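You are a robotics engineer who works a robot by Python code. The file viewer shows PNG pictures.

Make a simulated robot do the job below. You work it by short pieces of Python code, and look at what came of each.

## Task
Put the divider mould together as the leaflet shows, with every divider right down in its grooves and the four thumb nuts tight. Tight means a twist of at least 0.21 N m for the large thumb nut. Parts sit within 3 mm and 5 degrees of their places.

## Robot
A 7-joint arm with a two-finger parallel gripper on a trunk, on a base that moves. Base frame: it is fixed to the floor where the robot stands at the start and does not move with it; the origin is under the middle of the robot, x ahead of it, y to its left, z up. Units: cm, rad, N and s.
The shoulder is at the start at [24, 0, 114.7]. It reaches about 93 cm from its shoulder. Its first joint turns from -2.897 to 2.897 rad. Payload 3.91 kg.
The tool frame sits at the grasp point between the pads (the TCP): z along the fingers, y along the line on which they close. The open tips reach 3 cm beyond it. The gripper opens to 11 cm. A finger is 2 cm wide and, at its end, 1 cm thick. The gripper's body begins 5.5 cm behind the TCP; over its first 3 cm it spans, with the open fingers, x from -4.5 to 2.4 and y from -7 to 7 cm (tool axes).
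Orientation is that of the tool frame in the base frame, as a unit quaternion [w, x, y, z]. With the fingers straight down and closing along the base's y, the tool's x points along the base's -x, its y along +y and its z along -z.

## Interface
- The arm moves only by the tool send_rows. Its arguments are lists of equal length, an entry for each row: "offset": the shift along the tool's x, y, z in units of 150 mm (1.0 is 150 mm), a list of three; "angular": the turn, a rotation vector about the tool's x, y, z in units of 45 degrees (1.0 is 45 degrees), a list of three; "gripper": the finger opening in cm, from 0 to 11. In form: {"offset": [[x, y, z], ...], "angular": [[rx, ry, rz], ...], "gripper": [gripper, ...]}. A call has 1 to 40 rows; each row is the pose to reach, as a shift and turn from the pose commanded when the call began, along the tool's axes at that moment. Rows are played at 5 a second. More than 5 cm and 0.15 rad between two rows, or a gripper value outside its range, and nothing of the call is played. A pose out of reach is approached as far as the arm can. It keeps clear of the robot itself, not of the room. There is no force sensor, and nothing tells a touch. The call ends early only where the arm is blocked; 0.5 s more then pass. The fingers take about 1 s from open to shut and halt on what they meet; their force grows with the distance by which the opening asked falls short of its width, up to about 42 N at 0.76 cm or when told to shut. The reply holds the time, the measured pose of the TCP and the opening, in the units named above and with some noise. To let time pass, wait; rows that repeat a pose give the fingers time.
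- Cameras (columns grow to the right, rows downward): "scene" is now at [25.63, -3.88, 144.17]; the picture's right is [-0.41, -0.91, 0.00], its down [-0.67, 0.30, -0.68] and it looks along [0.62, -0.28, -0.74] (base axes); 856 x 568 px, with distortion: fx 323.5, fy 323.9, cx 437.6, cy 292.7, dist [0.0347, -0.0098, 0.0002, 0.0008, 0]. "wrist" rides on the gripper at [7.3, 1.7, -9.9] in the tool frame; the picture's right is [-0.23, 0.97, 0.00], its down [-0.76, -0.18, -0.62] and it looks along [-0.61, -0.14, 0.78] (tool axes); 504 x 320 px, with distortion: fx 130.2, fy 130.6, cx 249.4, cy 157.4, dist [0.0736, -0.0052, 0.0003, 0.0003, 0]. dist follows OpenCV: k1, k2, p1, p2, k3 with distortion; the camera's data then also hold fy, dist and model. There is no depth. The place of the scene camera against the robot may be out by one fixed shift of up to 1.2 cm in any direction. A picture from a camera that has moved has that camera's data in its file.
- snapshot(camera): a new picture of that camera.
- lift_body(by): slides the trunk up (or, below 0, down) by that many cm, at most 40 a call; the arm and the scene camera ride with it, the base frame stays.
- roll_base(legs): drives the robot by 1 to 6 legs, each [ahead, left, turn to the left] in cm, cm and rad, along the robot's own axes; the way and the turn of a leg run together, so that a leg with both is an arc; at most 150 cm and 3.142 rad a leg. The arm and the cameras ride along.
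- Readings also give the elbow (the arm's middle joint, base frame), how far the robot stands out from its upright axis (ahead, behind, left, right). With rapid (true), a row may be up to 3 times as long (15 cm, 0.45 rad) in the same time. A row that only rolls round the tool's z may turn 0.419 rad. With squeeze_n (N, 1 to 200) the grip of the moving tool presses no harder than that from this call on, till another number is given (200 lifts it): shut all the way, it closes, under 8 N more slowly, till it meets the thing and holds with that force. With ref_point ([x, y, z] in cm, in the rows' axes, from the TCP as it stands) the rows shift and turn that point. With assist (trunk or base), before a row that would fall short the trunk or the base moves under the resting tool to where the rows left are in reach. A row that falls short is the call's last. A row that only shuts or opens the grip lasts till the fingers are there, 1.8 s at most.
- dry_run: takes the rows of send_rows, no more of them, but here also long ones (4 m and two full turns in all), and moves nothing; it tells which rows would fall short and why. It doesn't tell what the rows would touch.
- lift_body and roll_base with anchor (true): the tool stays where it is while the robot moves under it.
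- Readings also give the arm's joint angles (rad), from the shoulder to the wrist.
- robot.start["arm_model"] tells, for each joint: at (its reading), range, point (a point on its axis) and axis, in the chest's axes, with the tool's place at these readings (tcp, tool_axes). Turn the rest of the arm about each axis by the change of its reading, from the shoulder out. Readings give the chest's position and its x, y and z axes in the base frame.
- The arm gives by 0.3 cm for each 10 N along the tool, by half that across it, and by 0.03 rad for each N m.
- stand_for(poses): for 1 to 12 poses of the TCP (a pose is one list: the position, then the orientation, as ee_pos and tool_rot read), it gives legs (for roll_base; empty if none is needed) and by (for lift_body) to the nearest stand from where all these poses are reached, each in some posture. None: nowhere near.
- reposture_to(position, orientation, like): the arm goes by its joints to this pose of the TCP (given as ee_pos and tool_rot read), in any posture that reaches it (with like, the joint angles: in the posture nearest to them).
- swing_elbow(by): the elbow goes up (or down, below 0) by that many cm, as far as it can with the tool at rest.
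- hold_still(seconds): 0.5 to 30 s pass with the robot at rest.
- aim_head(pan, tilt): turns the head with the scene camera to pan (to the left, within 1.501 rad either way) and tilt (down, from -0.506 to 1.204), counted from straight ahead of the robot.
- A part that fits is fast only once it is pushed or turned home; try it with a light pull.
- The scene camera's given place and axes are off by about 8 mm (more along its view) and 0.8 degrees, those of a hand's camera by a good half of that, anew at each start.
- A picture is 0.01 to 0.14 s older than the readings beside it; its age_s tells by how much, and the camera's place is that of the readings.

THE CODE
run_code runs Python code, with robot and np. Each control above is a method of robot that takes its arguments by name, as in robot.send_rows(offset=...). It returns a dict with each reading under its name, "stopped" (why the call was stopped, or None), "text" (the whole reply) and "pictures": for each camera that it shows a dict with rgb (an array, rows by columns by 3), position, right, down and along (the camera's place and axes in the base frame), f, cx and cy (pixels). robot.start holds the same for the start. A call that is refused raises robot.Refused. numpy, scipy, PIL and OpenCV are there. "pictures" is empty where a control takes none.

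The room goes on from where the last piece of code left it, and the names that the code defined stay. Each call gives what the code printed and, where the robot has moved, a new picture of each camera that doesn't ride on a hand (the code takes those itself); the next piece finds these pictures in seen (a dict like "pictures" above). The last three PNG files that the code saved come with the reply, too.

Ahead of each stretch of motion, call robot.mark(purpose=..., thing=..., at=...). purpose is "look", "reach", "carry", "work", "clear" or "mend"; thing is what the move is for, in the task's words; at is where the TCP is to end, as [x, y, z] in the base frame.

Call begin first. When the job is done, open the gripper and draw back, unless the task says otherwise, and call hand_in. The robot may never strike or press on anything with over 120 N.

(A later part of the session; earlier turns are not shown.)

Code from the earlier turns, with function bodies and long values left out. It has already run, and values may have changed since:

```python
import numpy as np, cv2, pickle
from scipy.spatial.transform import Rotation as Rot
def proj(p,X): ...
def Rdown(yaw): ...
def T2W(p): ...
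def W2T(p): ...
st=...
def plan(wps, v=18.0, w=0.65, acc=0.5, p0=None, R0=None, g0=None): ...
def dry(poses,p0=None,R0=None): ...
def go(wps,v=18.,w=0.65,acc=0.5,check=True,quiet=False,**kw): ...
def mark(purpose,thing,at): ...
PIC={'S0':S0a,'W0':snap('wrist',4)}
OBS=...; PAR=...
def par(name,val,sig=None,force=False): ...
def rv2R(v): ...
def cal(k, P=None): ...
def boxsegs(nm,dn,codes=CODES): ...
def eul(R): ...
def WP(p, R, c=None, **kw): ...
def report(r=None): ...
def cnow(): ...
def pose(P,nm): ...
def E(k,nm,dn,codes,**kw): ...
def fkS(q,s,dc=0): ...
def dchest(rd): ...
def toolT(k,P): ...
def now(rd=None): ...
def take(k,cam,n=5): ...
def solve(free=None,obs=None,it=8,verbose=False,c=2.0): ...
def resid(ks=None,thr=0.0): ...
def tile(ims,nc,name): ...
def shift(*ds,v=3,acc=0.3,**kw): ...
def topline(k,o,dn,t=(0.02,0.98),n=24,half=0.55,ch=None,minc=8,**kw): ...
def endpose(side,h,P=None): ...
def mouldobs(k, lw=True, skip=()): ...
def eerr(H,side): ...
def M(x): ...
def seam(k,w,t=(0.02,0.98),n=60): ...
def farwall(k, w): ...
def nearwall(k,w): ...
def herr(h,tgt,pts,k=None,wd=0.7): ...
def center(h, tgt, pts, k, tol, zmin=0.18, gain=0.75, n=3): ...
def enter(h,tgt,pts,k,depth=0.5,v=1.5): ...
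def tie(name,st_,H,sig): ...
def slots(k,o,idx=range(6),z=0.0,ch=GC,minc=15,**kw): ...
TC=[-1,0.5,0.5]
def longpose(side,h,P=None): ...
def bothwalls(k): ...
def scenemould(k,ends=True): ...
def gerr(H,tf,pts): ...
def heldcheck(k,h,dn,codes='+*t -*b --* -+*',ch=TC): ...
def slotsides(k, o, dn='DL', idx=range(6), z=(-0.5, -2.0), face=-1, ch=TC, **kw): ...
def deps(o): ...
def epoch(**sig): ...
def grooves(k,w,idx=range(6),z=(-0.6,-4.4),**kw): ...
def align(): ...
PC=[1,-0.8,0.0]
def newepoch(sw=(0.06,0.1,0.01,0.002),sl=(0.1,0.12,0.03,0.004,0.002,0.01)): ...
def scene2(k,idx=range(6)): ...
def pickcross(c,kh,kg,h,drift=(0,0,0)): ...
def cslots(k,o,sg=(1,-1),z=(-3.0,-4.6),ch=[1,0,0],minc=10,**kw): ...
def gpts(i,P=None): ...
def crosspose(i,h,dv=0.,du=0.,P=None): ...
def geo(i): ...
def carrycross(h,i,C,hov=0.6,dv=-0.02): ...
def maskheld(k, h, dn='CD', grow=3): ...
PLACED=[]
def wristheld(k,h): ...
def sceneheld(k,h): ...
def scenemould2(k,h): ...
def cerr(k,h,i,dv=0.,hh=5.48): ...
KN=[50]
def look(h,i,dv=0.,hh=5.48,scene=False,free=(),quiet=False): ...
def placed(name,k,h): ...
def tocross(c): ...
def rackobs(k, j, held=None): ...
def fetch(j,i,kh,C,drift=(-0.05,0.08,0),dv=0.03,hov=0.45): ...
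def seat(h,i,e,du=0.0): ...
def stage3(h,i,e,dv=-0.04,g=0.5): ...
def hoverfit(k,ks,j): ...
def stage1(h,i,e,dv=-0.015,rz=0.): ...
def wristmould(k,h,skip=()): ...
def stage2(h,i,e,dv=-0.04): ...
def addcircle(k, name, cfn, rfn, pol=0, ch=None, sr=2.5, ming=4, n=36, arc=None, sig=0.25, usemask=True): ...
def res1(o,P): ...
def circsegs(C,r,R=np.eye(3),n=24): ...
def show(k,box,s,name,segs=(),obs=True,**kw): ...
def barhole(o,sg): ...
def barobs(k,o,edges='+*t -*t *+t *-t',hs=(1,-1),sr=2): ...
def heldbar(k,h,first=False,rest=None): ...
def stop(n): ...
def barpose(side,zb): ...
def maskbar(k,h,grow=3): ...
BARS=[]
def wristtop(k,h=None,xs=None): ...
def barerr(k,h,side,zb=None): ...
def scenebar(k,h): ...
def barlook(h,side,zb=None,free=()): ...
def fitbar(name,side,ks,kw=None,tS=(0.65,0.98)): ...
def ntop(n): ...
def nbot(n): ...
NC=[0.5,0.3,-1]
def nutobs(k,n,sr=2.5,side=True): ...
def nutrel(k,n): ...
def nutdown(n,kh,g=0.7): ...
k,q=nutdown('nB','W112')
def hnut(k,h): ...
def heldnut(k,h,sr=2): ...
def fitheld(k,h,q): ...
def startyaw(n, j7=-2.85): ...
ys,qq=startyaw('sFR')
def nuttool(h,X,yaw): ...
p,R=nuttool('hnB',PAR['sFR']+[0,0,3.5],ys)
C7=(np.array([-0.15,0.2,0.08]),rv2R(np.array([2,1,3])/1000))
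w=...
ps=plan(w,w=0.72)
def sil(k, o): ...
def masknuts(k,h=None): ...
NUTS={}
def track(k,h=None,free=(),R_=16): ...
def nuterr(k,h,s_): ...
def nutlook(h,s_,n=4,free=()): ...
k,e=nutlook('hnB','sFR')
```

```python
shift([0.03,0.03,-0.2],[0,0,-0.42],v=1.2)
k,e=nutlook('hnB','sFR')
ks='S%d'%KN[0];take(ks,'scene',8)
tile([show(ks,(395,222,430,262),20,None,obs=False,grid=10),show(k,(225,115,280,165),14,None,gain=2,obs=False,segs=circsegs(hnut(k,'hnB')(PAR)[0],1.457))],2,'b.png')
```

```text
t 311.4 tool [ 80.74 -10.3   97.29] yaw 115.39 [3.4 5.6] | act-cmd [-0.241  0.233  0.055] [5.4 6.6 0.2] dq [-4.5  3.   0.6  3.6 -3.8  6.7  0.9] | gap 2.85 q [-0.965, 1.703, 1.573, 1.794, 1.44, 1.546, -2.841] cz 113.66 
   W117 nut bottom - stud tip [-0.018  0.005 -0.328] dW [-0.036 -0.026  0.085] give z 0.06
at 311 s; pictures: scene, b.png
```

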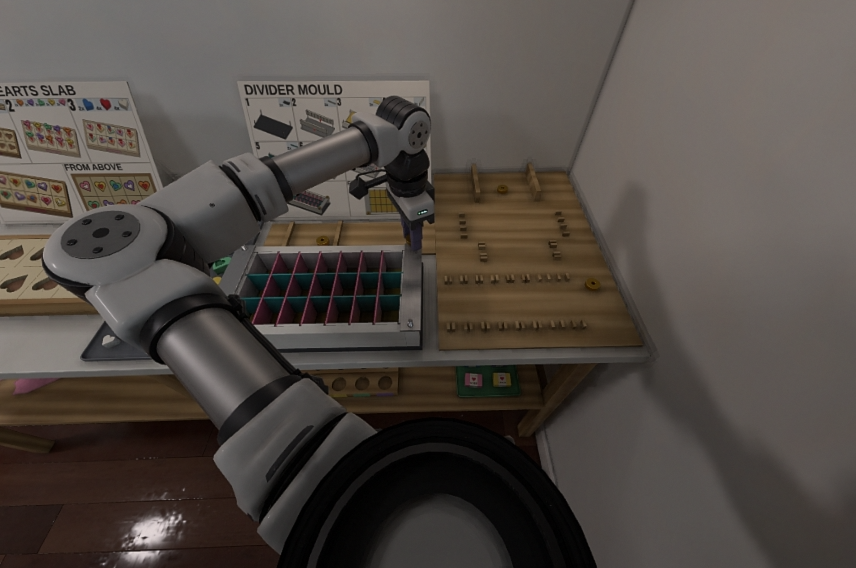

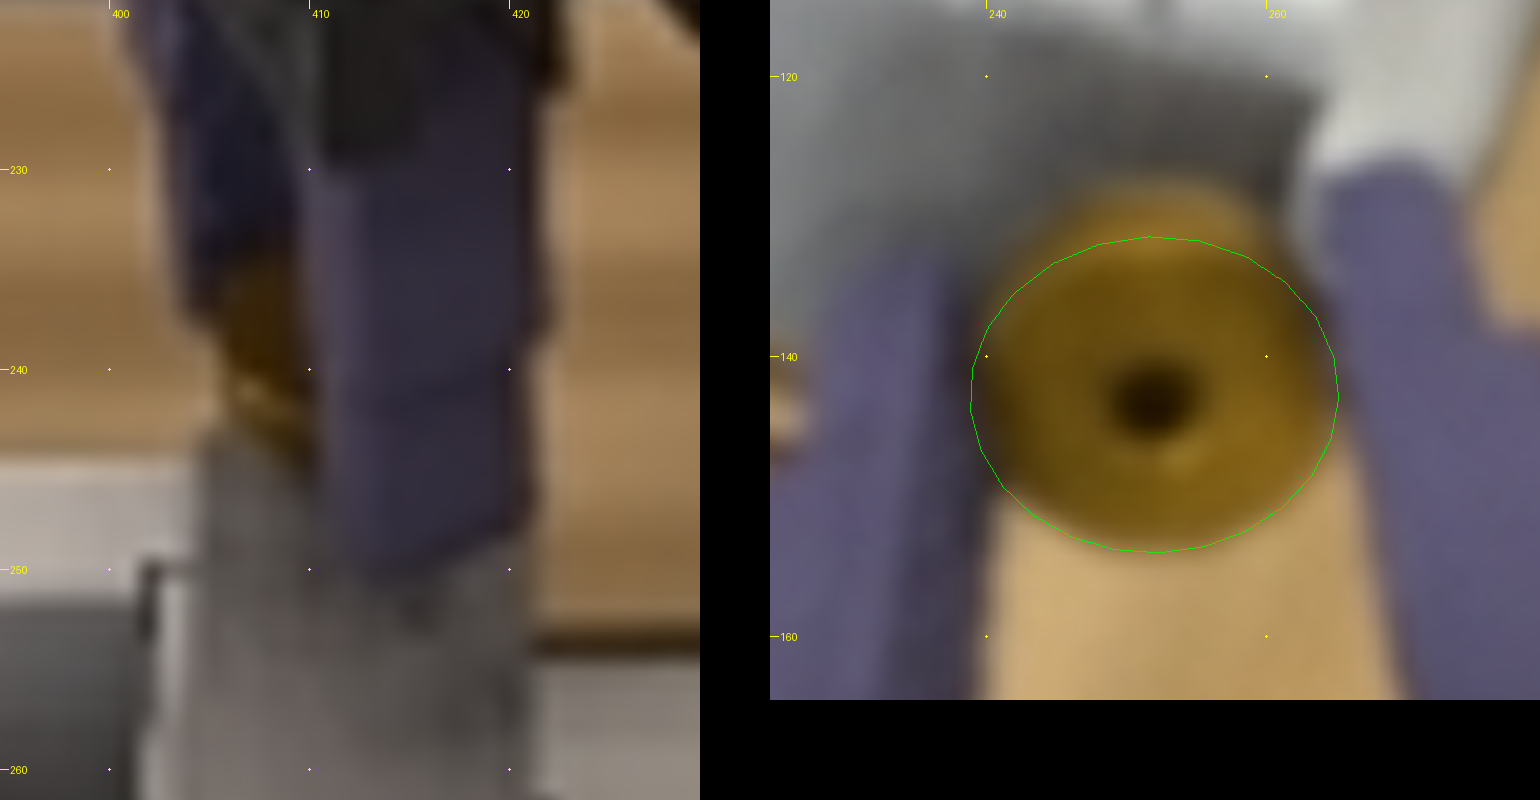

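```python
for i in range(3):
    shift([0,0,-0.35],v=1.2)
    k,e=nutlook('hnB','sFR')
    if cnow()[0][2]>0.22: break
ks='S%d'%KN[0];take(ks,'scene',8)
tile([show(ks,(395,222,430,262),20,None,obs=False,grid=10),show(k,(225,115,280,165),14,None,gain=2,obs=False,segs=circsegs(hnut(k,'hnB')(PAR)[0],1.457))],2,'b.png')
```

```text
t 312.1 tool [ 80.731 -10.275  97.001] yaw 115.42 [3.6 7.1] | act-cmd [-0.25   0.258  0.116] [5.6 8.1 0.8] dq [-4.4  3.8 -0.2  2.5 -5.8  8.6  1.3] | gap 2.85 q [-0.965, 1.7, 1.578, 1.794, 1.443, 1.543, -2.841] cz 113.66 
   W118 nut bottom - stud tip [ 0.009  0.044 -0.583] dW [ 0.005 -0.013  0.12 ] give z 0.12
t 312.9 tool [ 80.721 -10.326  96.7  ] yaw 115.39 [4.3 8.9] | act-cmd [-0.26   0.207  0.165] [6.3 9.9 0.2] dq [-2.7  4.7 -0.5  1.6 -7.7 10.7  1.1] | gap 2.83 q [-0.962, 1.696, 1.583, 1.792, 1.447, 1.541, -2.841] cz 113.66 
   W119 nut bottom - stud tip [-0.034  0.012 -0.937] dW [-0.022  0.004  0.067] give z 0.16
t 313.9 tool [ 80.7   -10.342  96.68 ] yaw 115.72 [1.9 1.5] | act-cmd [-0.281  0.191  0.495] [3.9 2.5 6.1] dq [-7.1  8.2 -6.9  7.2 -8.5  8.6 -6.7] | gap 2.7 q [-0.965, 1.695, 1.583, 1.796, 1.452, 1.534, -2.848] cz 113.64 
   W120 nut bottom - stud tip [ 0.026  0.013 -0.962] dW [0.033 0.028 0.061] give z 0.50
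at 314 s; pictures: scene, b.png
```

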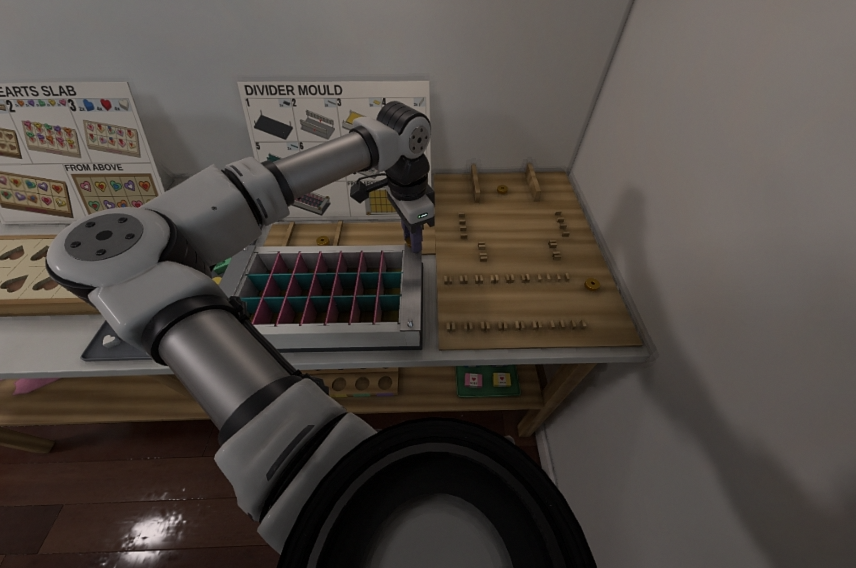

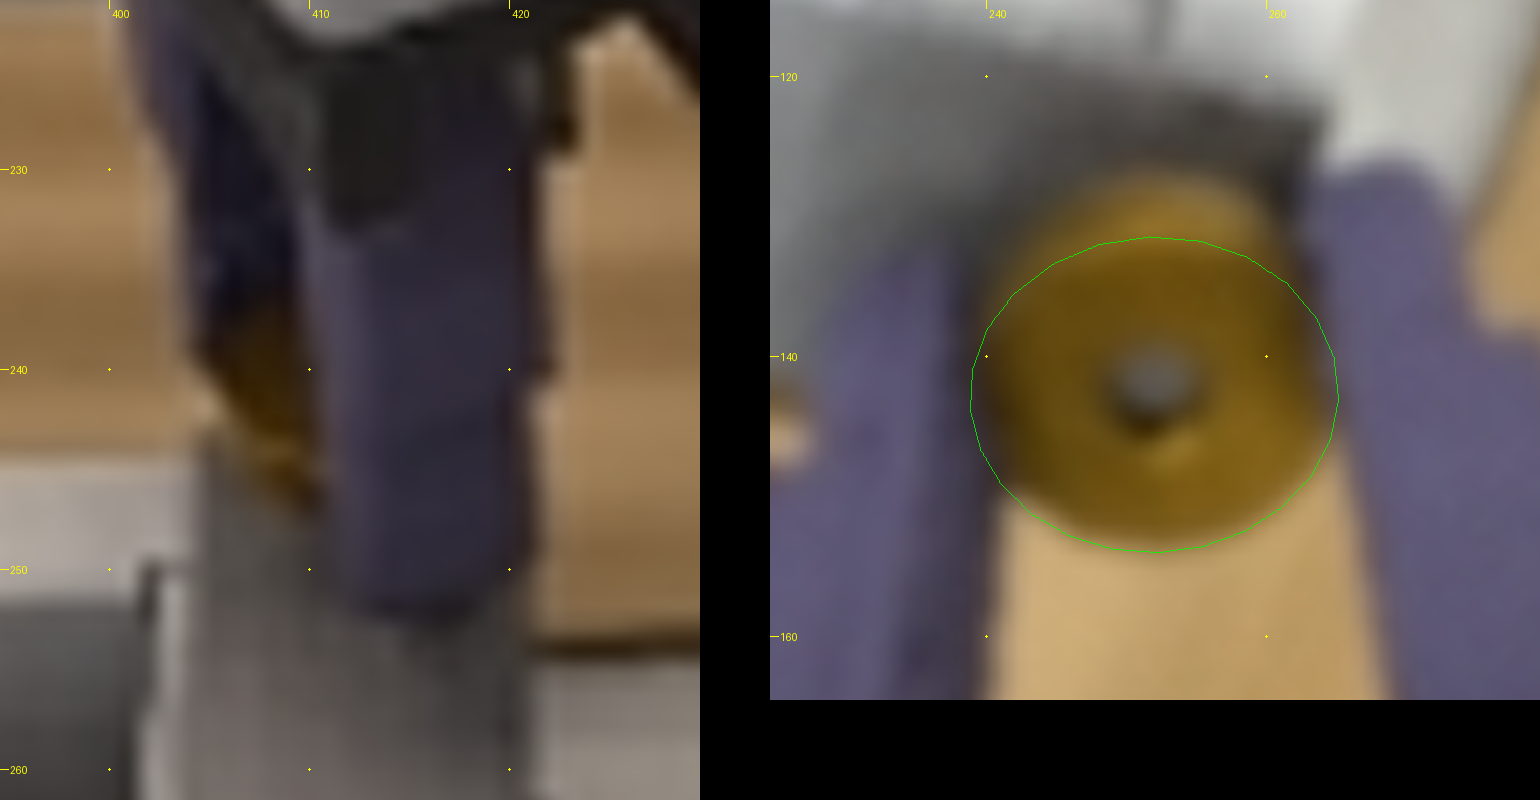

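```python
def spinrows(a,dz=0.,ref=(0,0),wmax=0.41,g=None,ramp=2):
    # a: turn about the tool's z (positive = clockwise from above); dz: down, spread evenly
    n=int(np.ceil(abs(a)/wmax+ramp*0.5*2/1.0-1e-6)) if ramp else int(np.ceil(abs(a)/wmax))
    for n in range(1,40):
        wgt=np.minimum(1,np.minimum(np.arange(1,n+1),np.arange(n,0,-1))/(ramp+1e-9 if ramp else 1e-9)*0.8)
        if abs(a)*wgt.max()/wgt.sum()<=wmax: break
    s_=np.cumsum(wgt)/wgt.sum();g=st.g if g is None else g
    return dict(offset=[[0,0,dz*x/15] for x in s_],angular=[[0,0,a*x/(np.pi/4)] for x in s_],gripper=[float(g)]*n)
def sendspin(rows,ref=(0,0),quiet=False,**kw):
    ref=np.array([ref[0],ref[1],0.])
    if np.abs(ref).max()>0: kw['ref_point']=ref.tolist()
    r=robot.send_rows(**rows,**kw)
    Rr=rv2R(np.array(rows['angular'][-1])*np.pi/4)
    st.p=st.p+st.R@(ref+np.array(rows['offset'][-1])*15-Rr@ref);st.R=st.R@Rr;st.g=rows['gripper'][-1];st.last=r
    st.log.append((st.p.copy(),st.R.copy(),{a:b for a,b in r.items() if a!='pictures'}))
    if r['stopped'] or 'short' in r['text']: print('!!',r['text'])
    if not quiet: report(r)
    return r
mark('work','thumb nut',st.p-[0,0,0.3])
rows=spinrows(2.6);print(len(rows['offset']),np.diff([0]+[a[2]*np.pi/4 for a in rows['angular']]).round(2))
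r=sendspin(rows,ref=(-0.1,0))
k,e=nutlook('hnB','sFR');resid([k])
show(k,(0,0,504,220),3,'a.png')
show(k,(225,115,280,165),14,'b.png',gain=2,obs=False,segs=circsegs(hnut(k,'hnB')(PAR)[0],1.457))
```

```text
8 [0.16 0.32 0.41 0.41 0.41 0.41 0.32 0.16]
t 315.8 tool [ 80.755 -10.548  96.619] yaw -32.91 [ 0.9 -0.3] | act-cmd [-0.352  0.13   0.434] [ 2.9  0.7 11.9] dq [ -8.1   6.8  -6.3  11.6  -6.9   6.5 -15.9] | gap 2.7 q [-0.96, 1.63, 1.529, 1.796, 1.504, 1.599, -0.264] cz 113.51 
   W121 nut bottom - stud tip [-0.168 -0.016 -1.061] dW [-0.073  0.001  0.022] give z 0.43
W121 wf+*t[0.08]
at 316 s; pictures: scene, a.png, b.png
```

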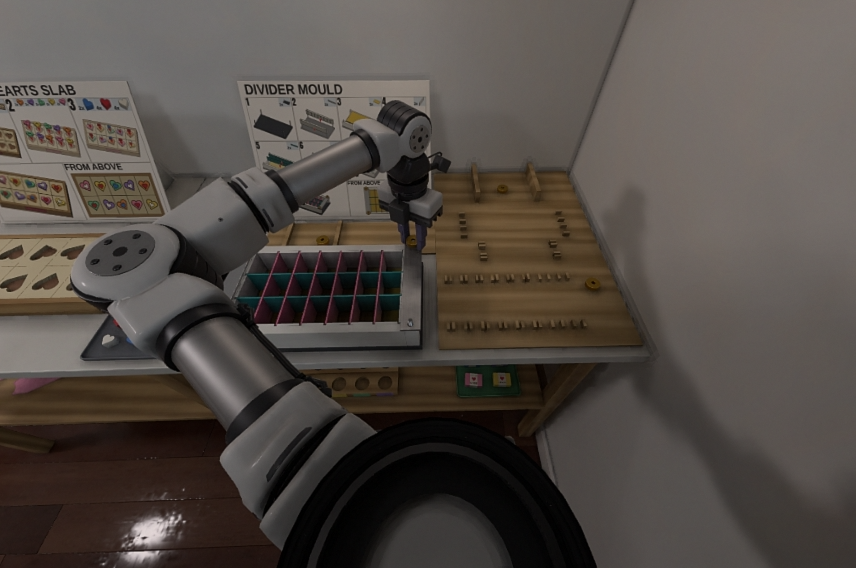

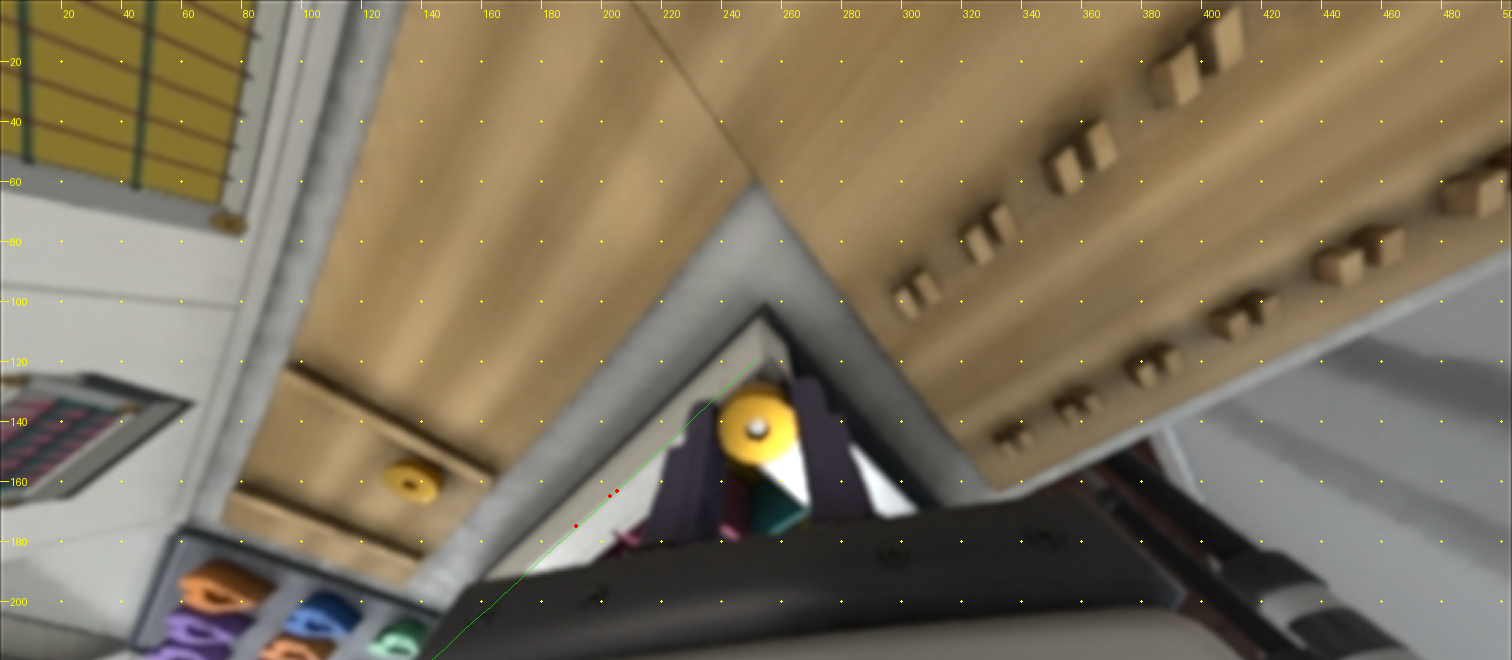

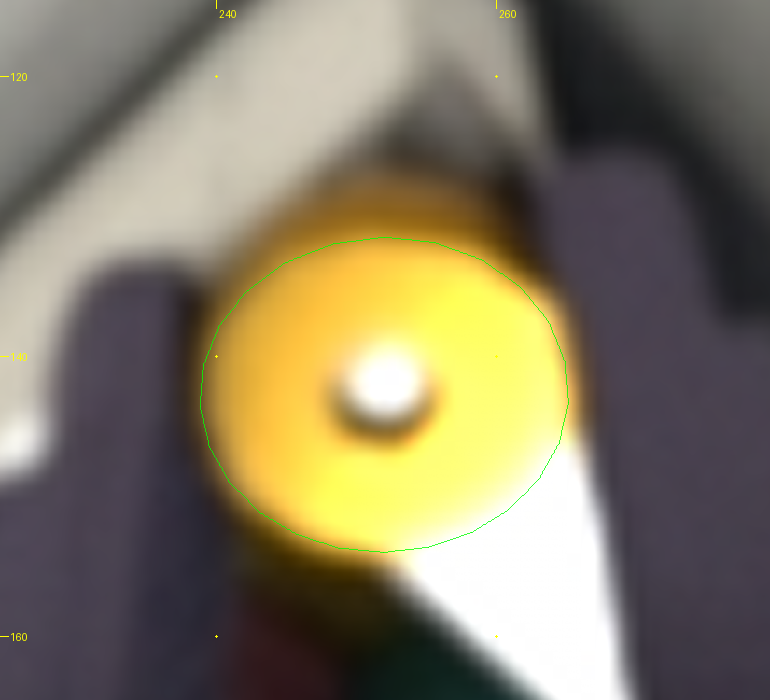

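```python
r=sendspin(spinrows(3.05),ref=(-0.1,0))
z1=now()[0][2]
k,e=nutlook('hnB','sFR');resid([k])
shift([-0.08,0.03,0.55],v=1.5)
print('rise under pull',now()[0][2]-z1,'give',cnow()[0][2]);print(st.last["joints allow a turn about the tool's z of"])
k,e=nutlook('hnB','sFR')
show(k,(0,0,504,220),3,'a.png')
show(k,(225,115,280,165),14,'b.png',gain=2,obs=False,segs=circsegs(hnut(k,'hnB')(PAR)[0],1.457))
```

```text
t 318.1 tool [ 80.624 -10.456  96.543] yaw 152.00 [2.3 0.2] | act-cmd [-0.312  0.119  0.358] [4.3 1.2 6.1] dq [ -6.2   6.1  -4.7   9.8  -5.6   6.7 -10.2] | gap 2.7 q [-0.963, 1.609, 1.499, 1.801, 1.518, 1.634, 2.789] cz 112.99 
   W122 nut bottom - stud tip [-0.073 -0.064 -1.113] dW [-0.057  0.016  0.047] give z 0.36
W122 wf-*t[0.17] wf+*t[0.49] wfseam[0.14] lf-*t[-0.42] x0+*t[0.04] x1+*t[-0.15] bR-*t[0.73]
t 319.0 tool [ 80.71  -10.386  96.582] yaw 152.00 [ 0.5 -0.7] | act-cmd [-0.146  0.16  -0.153] [2.5 0.3 6. ] dq [-5.1 -1.   2.9  5.6  2.7 -0.8 -6.2] | gap 2.7 q [-0.965, 1.609, 1.497, 1.801, 1.517, 1.634, 2.791] cz 113.02 
rise under pull 0.03844774150573471 give -0.15328536530159909
[0.175, -5.934]
   W123 nut bottom - stud tip [ 0.011 -0.011 -1.102] dW [-0.063  0.003  0.019] give z -0.15
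at 319 s; pictures: scene, a.png, b.png
```

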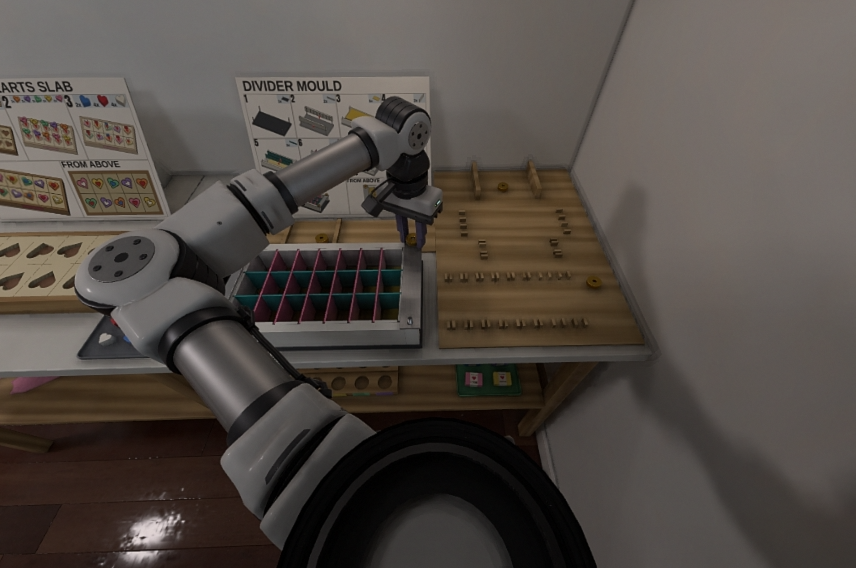

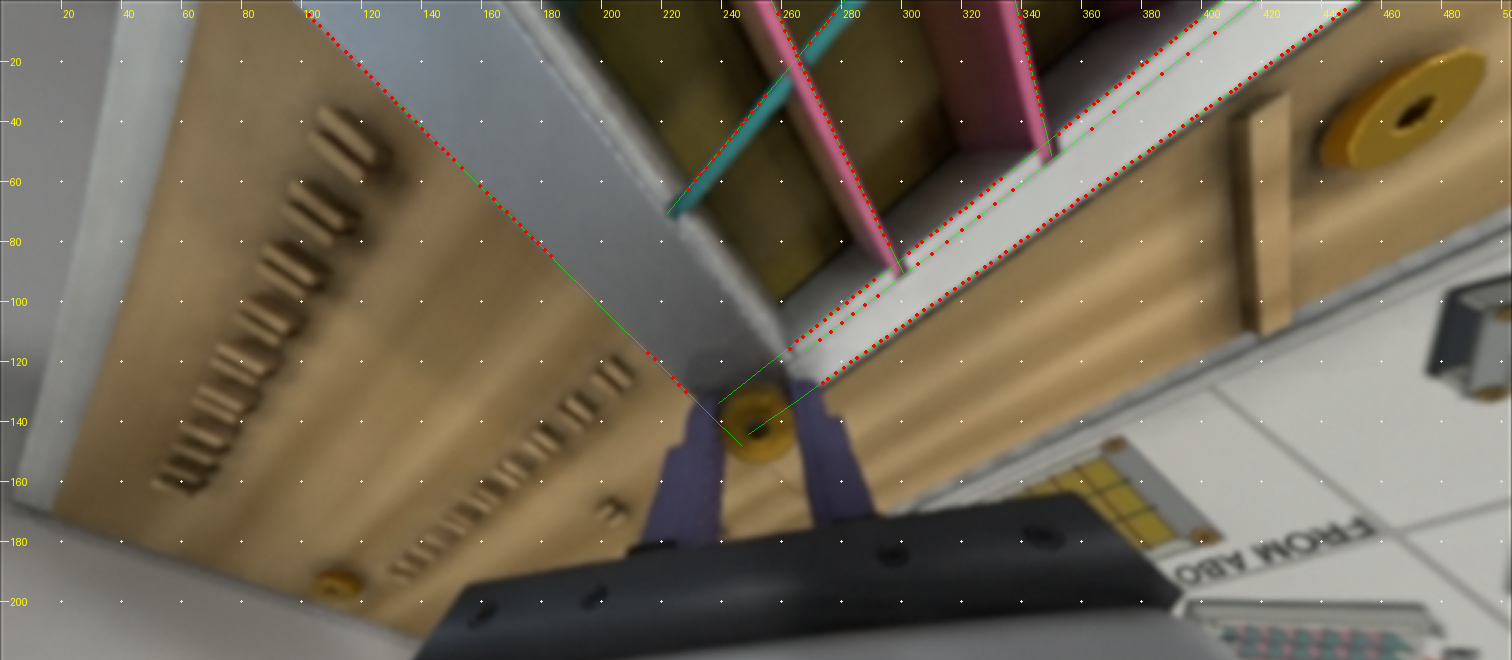

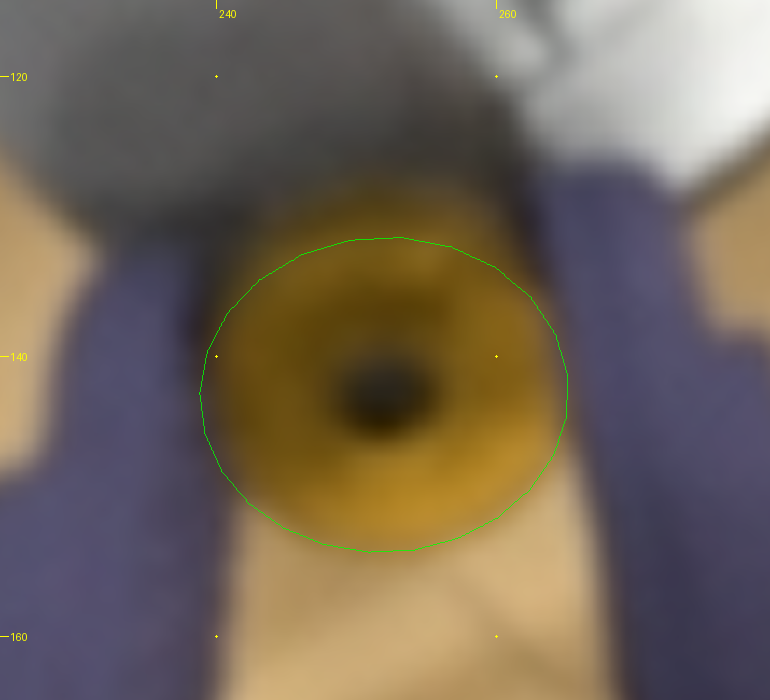

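```python
def backrows(a,d=(0,0,0),g=3.6):
    rows=spinrows(-a,g=g);n=len(rows['offset']);dl=st.R.T@T2W(d)/15
    rows['offset']=[(dl*(i+1)/n).tolist() for i in range(n)]
    return dict(offset=[[0,0,0]]+rows['offset'],angular=[[0,0,0]]+rows['angular'],gripper=[g]+rows['gripper'])
def fwdrows(a,dz):
    rows=spinrows(a,dz,g=0)
    return dict(offset=[[0,0,0]]+rows['offset'],angular=[[0,0,0]]+rows['angular'],gripper=[0.]+rows['gripper'])
def nutpose(s_,name):
    # the nut as it stands on its stud: height from the wrist picture
    KN[0]+=1;k='W%d'%KN[0];take(k,'wrist',5);NUTS[s_]=PAR[name].copy();track(k)
    for it in range(2):
        o,R=toolT(k,PAR);a=np.degrees(np.arctan2(R[1,0],R[0,0]))
        addcircle(k,name+'rim',ntop(name),lambda P:P['ND'][0],sr=2.5,ch=NC,pol=-1,ming=3,arc=(a+115,a+245),n=14,usemask=False,sig=0.35)
        solve(free=[name],obs=[o_ for o_ in OBS if o_['k']==k])
    o,R=toolT(k,PAR);print('  ',k,'nut top',PAR[name].round(3),'in tool',nutrel(k,name).round(3),'tool-stud',(o+R[:,2]*2.2-PAR[s_])[:2].round(3));return k
r=sendspin(backrows(5.62,(0.1,-0.07,0)))
par('tFR',[PAR['sFR'][0],PAR['sFR'][1],94.79],[0.01,0.01,0.3],force=True)
k=nutpose('sFR','tFR');resid([k])
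show(k,(215,110,290,170),14,'b.png',gain=2)
```

```text
t 323.3 tool [ 80.744 -10.398  96.776] yaw 113.92 [ 0.2 -1.2] | act-cmd [-0.212  0.218  0.041] [ 2.2 -0.2  4.5] dq [-7.8  2.5 -0.8  7.7  0.1 -0.  -4.4] | gap 3.58 q [-0.962, 1.827, 1.663, 1.798, 1.34, 1.426, -2.796] cz 112.74 
   W124 nut top [ 80.747 -10.444  94.79 ] in tool [-0.016 -0.05   2.038] tool-stud [0.039 0.034]
W124 wf-*t[-0.1] wf+*t[-0.04] wfseam[0.01] lf-*t[-0.15] ln-*t[0.36] x0top[0.18] bR-*t[-0.42]
at 323 s; pictures: scene, b.png
```

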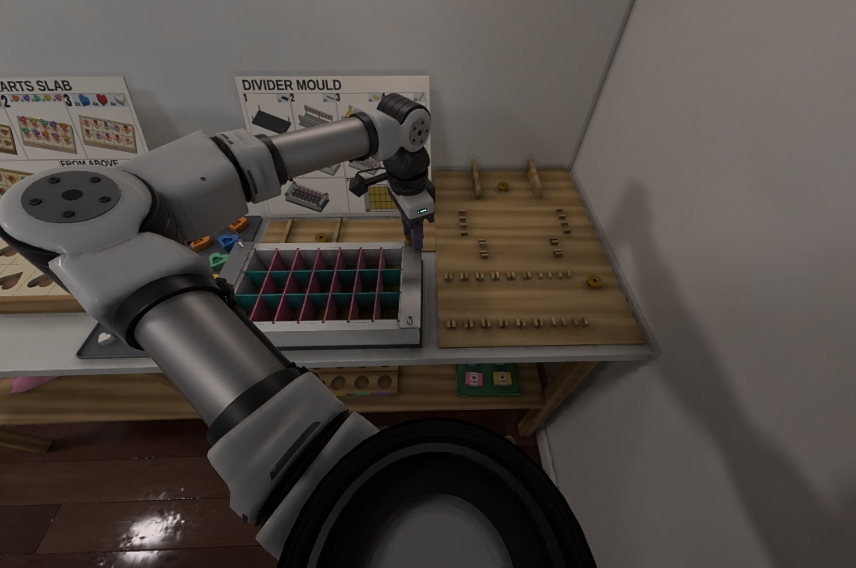

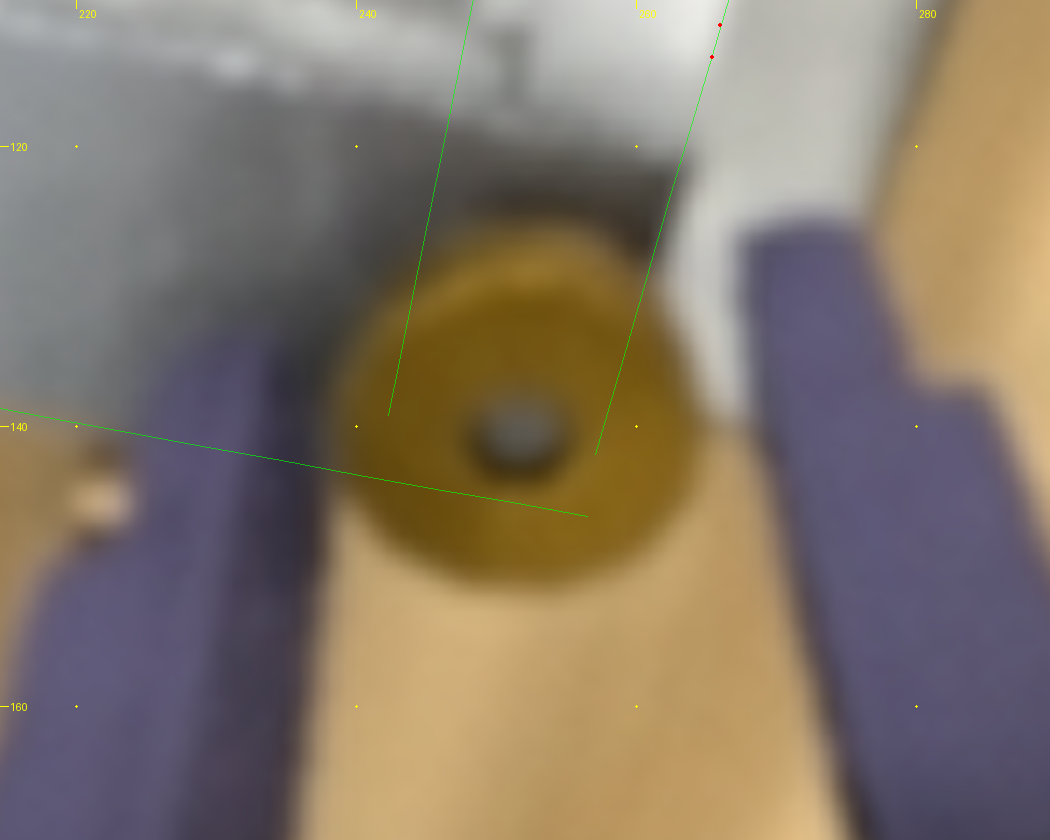

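```python
def lag():
    e=Rot.from_matrix(cnow()[1]).as_rotvec();return e[2]*1000
def nutpose(s_,name):
    KN[0]+=1;k='W%d'%KN[0];take(k,'wrist',5);NUTS[s_]=PAR[name].copy();track(k)
    for it in range(2):
        o,R=toolT(k,PAR);a=np.degrees(np.arctan2(R[1,0],R[0,0]))
        addcircle(k,name+'rim',ntop(name),lambda P:P['ND'][0]-0.02,sr=2.5,ming=3,arc=(a+135,a+225),n=14,usemask=False,sig=0.35)
        solve(free=[name],obs=[o_ for o_ in OBS if o_['k']==k])
    o,R=toolT(k,PAR);print('  ',k,'nut top',PAR[name].round(3),'in tool',nutrel(k,name).round(3),'tool-stud',(o+R[:,2]*2.2-PAR[s_])[:2].round(3),'lag %.1f'%lag());return k
def cycle(a=5.76,b=5.76,dz=0.135,d=(0,0,0),**kw):
    # open, wind back by b, close, turn by a
    r1=backrows(b,d);r2=fwdrows(a,dz);o1=np.array(r1['offset'][-1]);a1=r1['angular'][-1][2]
    rows=dict(offset=r1['offset']+[(o1+np.array(x)).tolist() for x in r2['offset']],angular=r1['angular']+[[0,0,a1+x[2]] for x in r2['angular']],gripper=r1['gripper']+r2['gripper'])
    return sendspin(rows,**kw)
k=nutpose('sFR','tFR')
sendspin(fwdrows(5.65,0.135),squeeze_n=20);k=nutpose('sFR','tFR')
cycle();k=nutpose('sFR','tFR')
show(k,(215,110,290,170),14,'b.png',gain=2)
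```

```text
W125 nut top [ 80.748 -10.443  94.805] in tool [-0.016 -0.049  2.024] tool-stud [0.04  0.035] lag 4.5
t 328.0 tool [ 80.769 -10.492  96.747] yaw 150.07 [ 2.6 -2.4] | act-cmd [-0.187  0.123  0.146] [ 4.6 -1.4  2.4] dq [-4.9  3.6 -1.4  7.7 -0.   2.5 -5.2] | gap 2.7 q [-0.962, 1.63, 1.504, 1.798, 1.501, 1.623, 2.824] cz 112.78 
   W126 nut top [ 80.748 -10.443  94.911] in tool [-0.049  0.035  1.839] tool-stud [-0.058 -0.004] lag 2.4
t 336.8 tool [ 80.654 -10.461  96.516] yaw 150.07 [1.7 2.3] | act-cmd [-0.302  0.155  0.051] [3.7 3.3 2.3] dq [-6.3  2.1 -0.1  8.6 -2.5  4.1 -4.7] | gap 2.7 q [-0.962, 1.623, 1.501, 1.798, 1.503, 1.63, 2.824] cz 112.68 
   W127 nut top [ 80.746 -10.445  94.739] in tool [-0.19   0.084  1.835] tool-stud [-0.209  0.021] lag 2.3
at 337 s; pictures: scene, b.png
```

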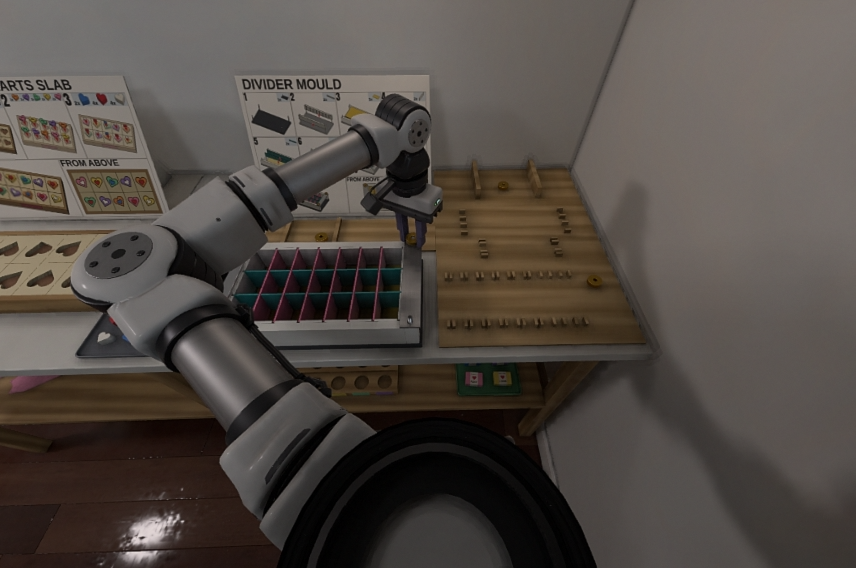

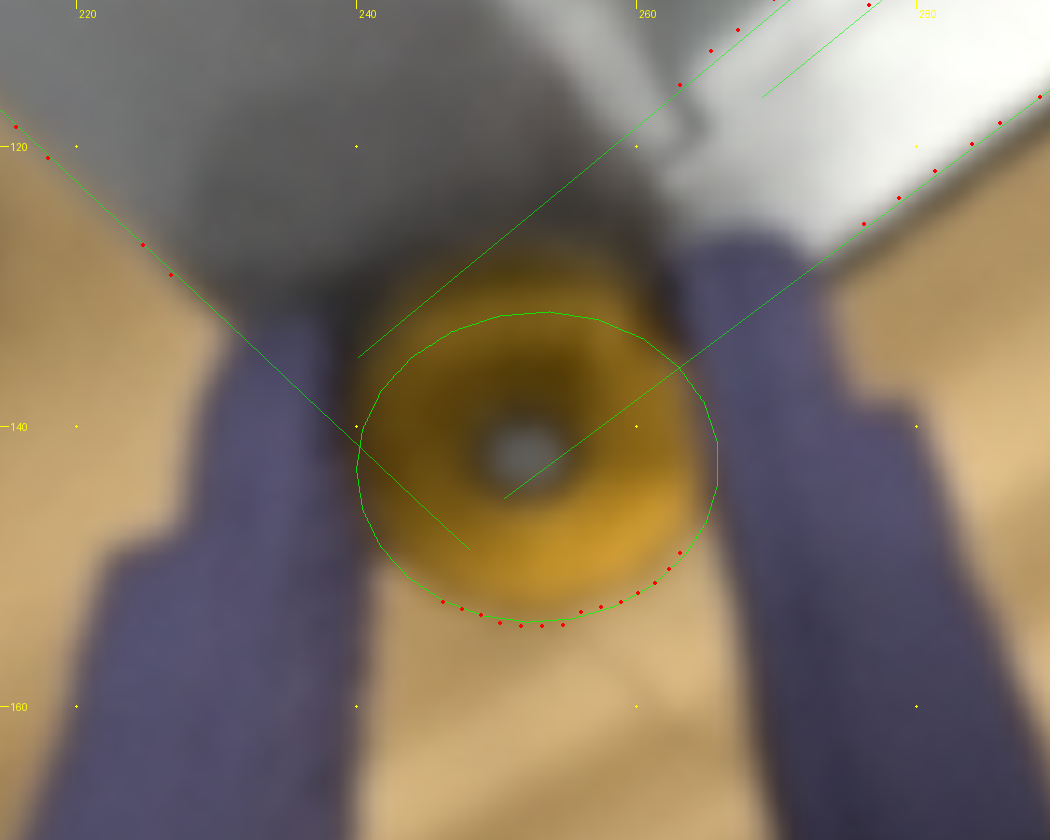

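```python
resid([k]);print(PAR['d'+k])
take('S127','scene',12);ks='S127'
m0=maskbar(ks,None);scenemould2(ks,None);PIC[ks]['mask']=m0
E(ks,'base','BD','*-t',sr=2,ming=5,t=(0.05,0.6));E(ks,'wn','LW','*+t',sr=2,ming=5)
solve(free=['d'+ks]);resid([ks]);print(PAR['d'+ks])
tile([show(ks,(395,222,430,262),20,None,obs=False,grid=10),show(ks,(395,222,430,262),20,None,obs=False,grid=10,segs=circsegs([80.747,-10.444,94.55],1.43)+circsegs([80.747,-10.444,93.75],1.43)+circsegs([80.747,-10.444,92.87],0.8))],2,'b.png')
show(ks,(180,220,440,370),5.8,'a.png')
```

```text
W127 wf-*t[0.23] wf+*t[0.57] wfseam[0.17] lf-*t[-0.45] x0+*t[0.] x1+*t[-0.19] bR-*t[0.85] tFRrim[-0.05]
[-0.109  0.035  0.058 -0.     0.001  0.003]
S127 wn-*t[0.18] wf-*t[0.04] wn+*t[-0.1] wn+*b[-0.01] base-*b[-0.21] wf+*t[-0.06] lf+*t[0.15] lf-*b[-0.16] ln+*t[0.16] ln-*b[0.15] base*-t[0.]
[-0.     0.003 -0.007 -0.     0.     0.   ]
at 337 s; pictures: b.png, a.png
```

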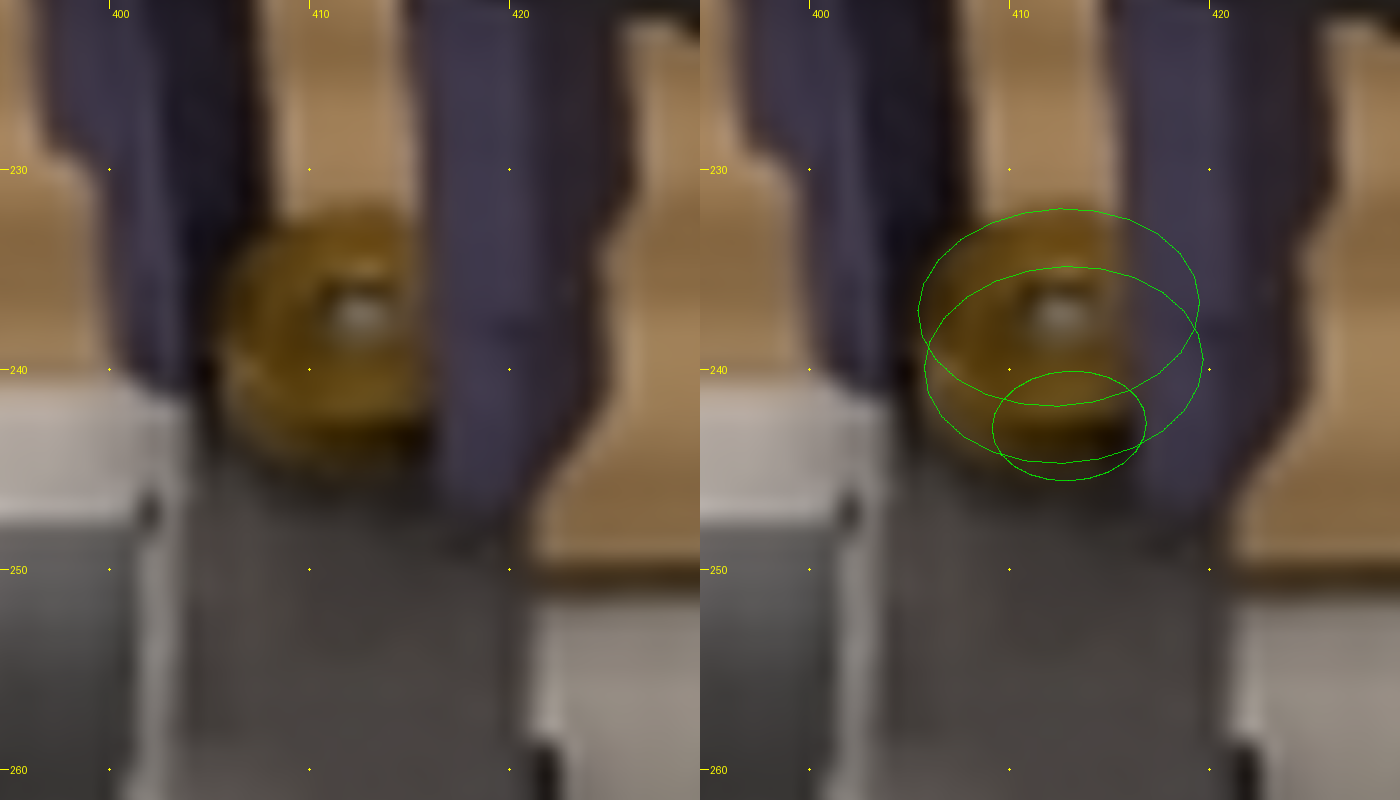

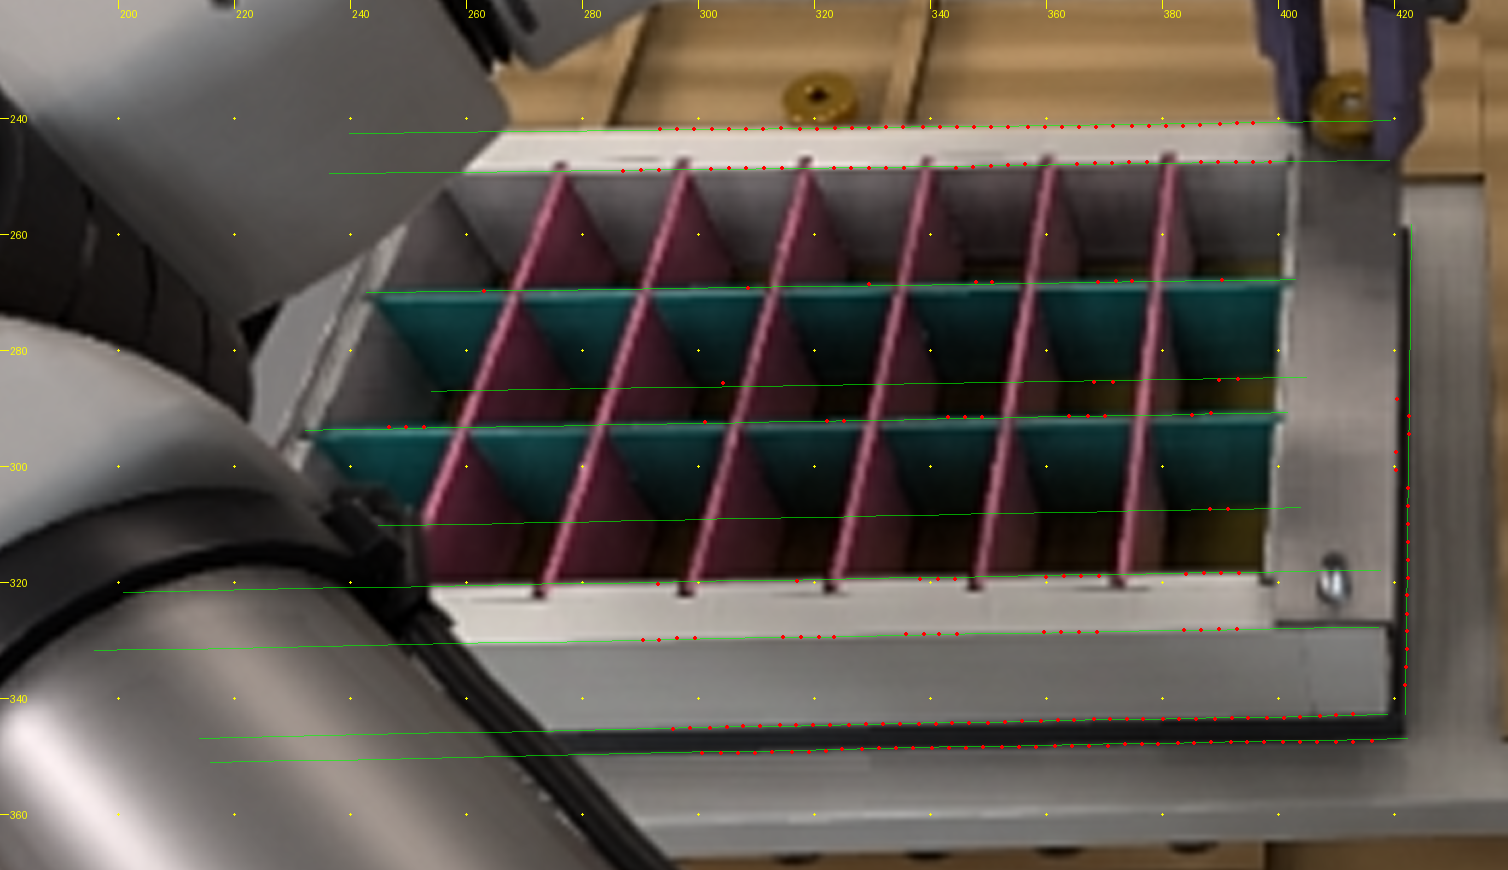

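```python
TURN={'FR':2.6+3.05+5.65+5.76}
for i in range(2):
    cycle(dz=0.115,squeeze_n=15);TURN['FR']+=5.76;print('   total %.2f lag %.1f'%(TURN['FR'],lag()))
    if lag()>14 or st.last['finger_gap']>2.8: break
KN[0]+=1;ks='S%d'%KN[0];k='W%d'%KN[0];take(ks,'scene',12);take(k,'wrist')
tile([show(ks,(395,222,430,262),20,None,obs=False,grid=10,segs=circsegs([80.747,-10.444,94.35],1.43)+circsegs([80.747,-10.444,92.87],0.8)),show(k,(225,115,280,165),14,None,gain=2,obs=False)],2,'b.png')
```

```text
t 345.4 tool [ 80.683 -10.393  96.416] yaw 149.94 [4.3 1.2] | act-cmd [-0.273  0.223  0.066] [6.3 2.2 0. ] dq [-6.5  3.2  0.4  8.3 -0.9  4.5 -1.8] | gap 2.74 q [-0.963, 1.62, 1.508, 1.799, 1.51, 1.625, 2.827] cz 112.94 
   total 22.82 lag 0.0
t 354.0 tool [ 80.858 -10.495  96.272] yaw 150.10 [1.9 3.6] | act-cmd [-0.099  0.121  0.037] [3.9 4.6 2.8] dq [-0.9  2.1  0.7 -0.  -2.7  4.8 -2. ] | gap 2.75 q [-0.958, 1.616, 1.504, 1.792, 1.51, 1.63, 2.826] cz 112.6 
   total 28.58 lag 2.8
at 354 s; pictures: scene, b.png
```

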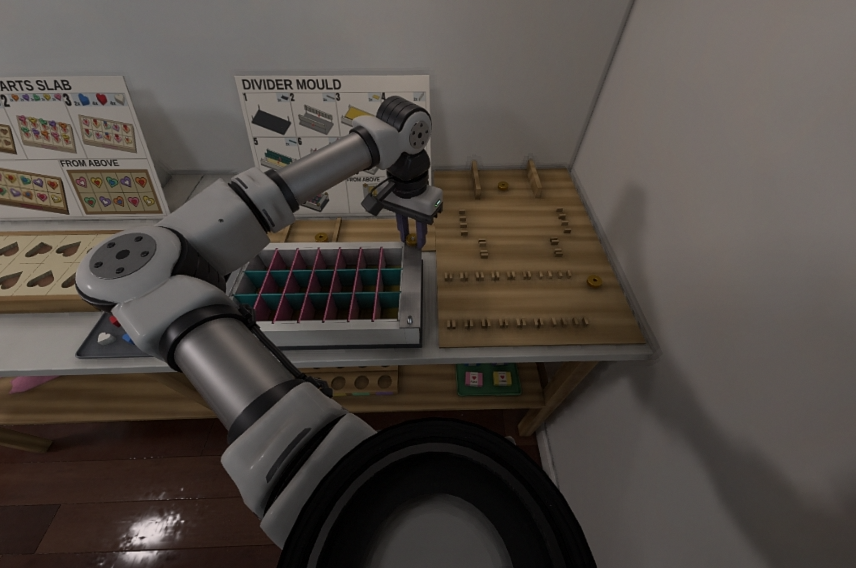

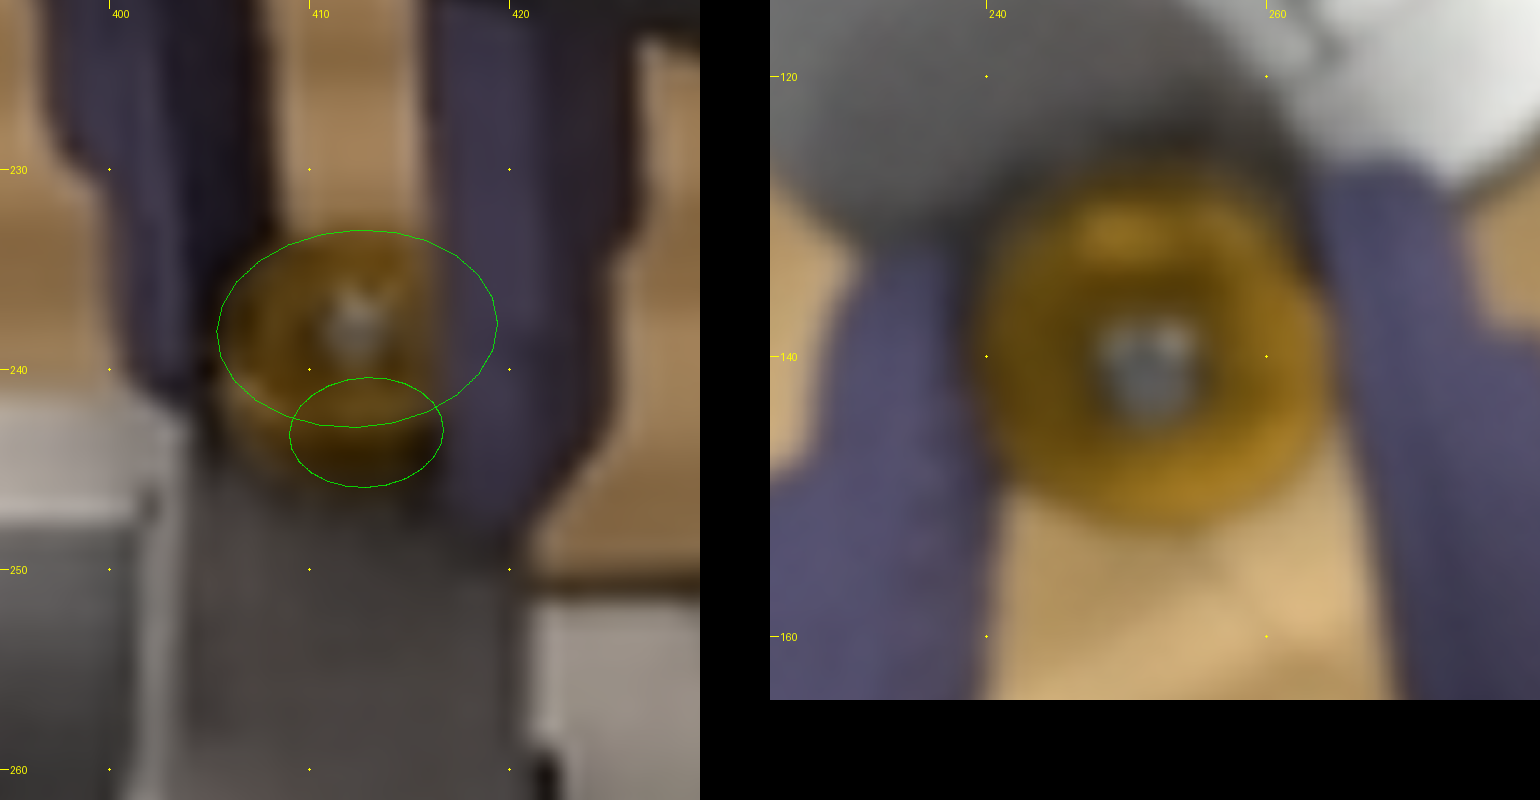

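```python
def felt(n,steps=4,a=1.44,first=True,thr=13,dzr=0.02,**kw):
    for i in range(steps):
        if i==0 and first: cycle(a=a,dz=dzr*a,quiet=True,**kw)
        else: sendspin(spinrows(a,dzr*a,g=0),quiet=True)
        TURN[n]+=a;g=st.last['finger_gap'];print('   total %.2f lag %.1f gap %.2f J7 %.3f z %.2f give %.2f'%(TURN[n],lag(),g,st.last['joint angles'][6],now()[0][2],cnow()[0][2]))
        if lag()>thr or g>2.82: return True
    return False
done=felt('FR',squeeze_n=15);print(done)
```

```text
total 30.02 lag 7.4 gap 2.96 J7 -1.484 z 96.31 give 0.11
True
at 361 s; pictures: scene
```

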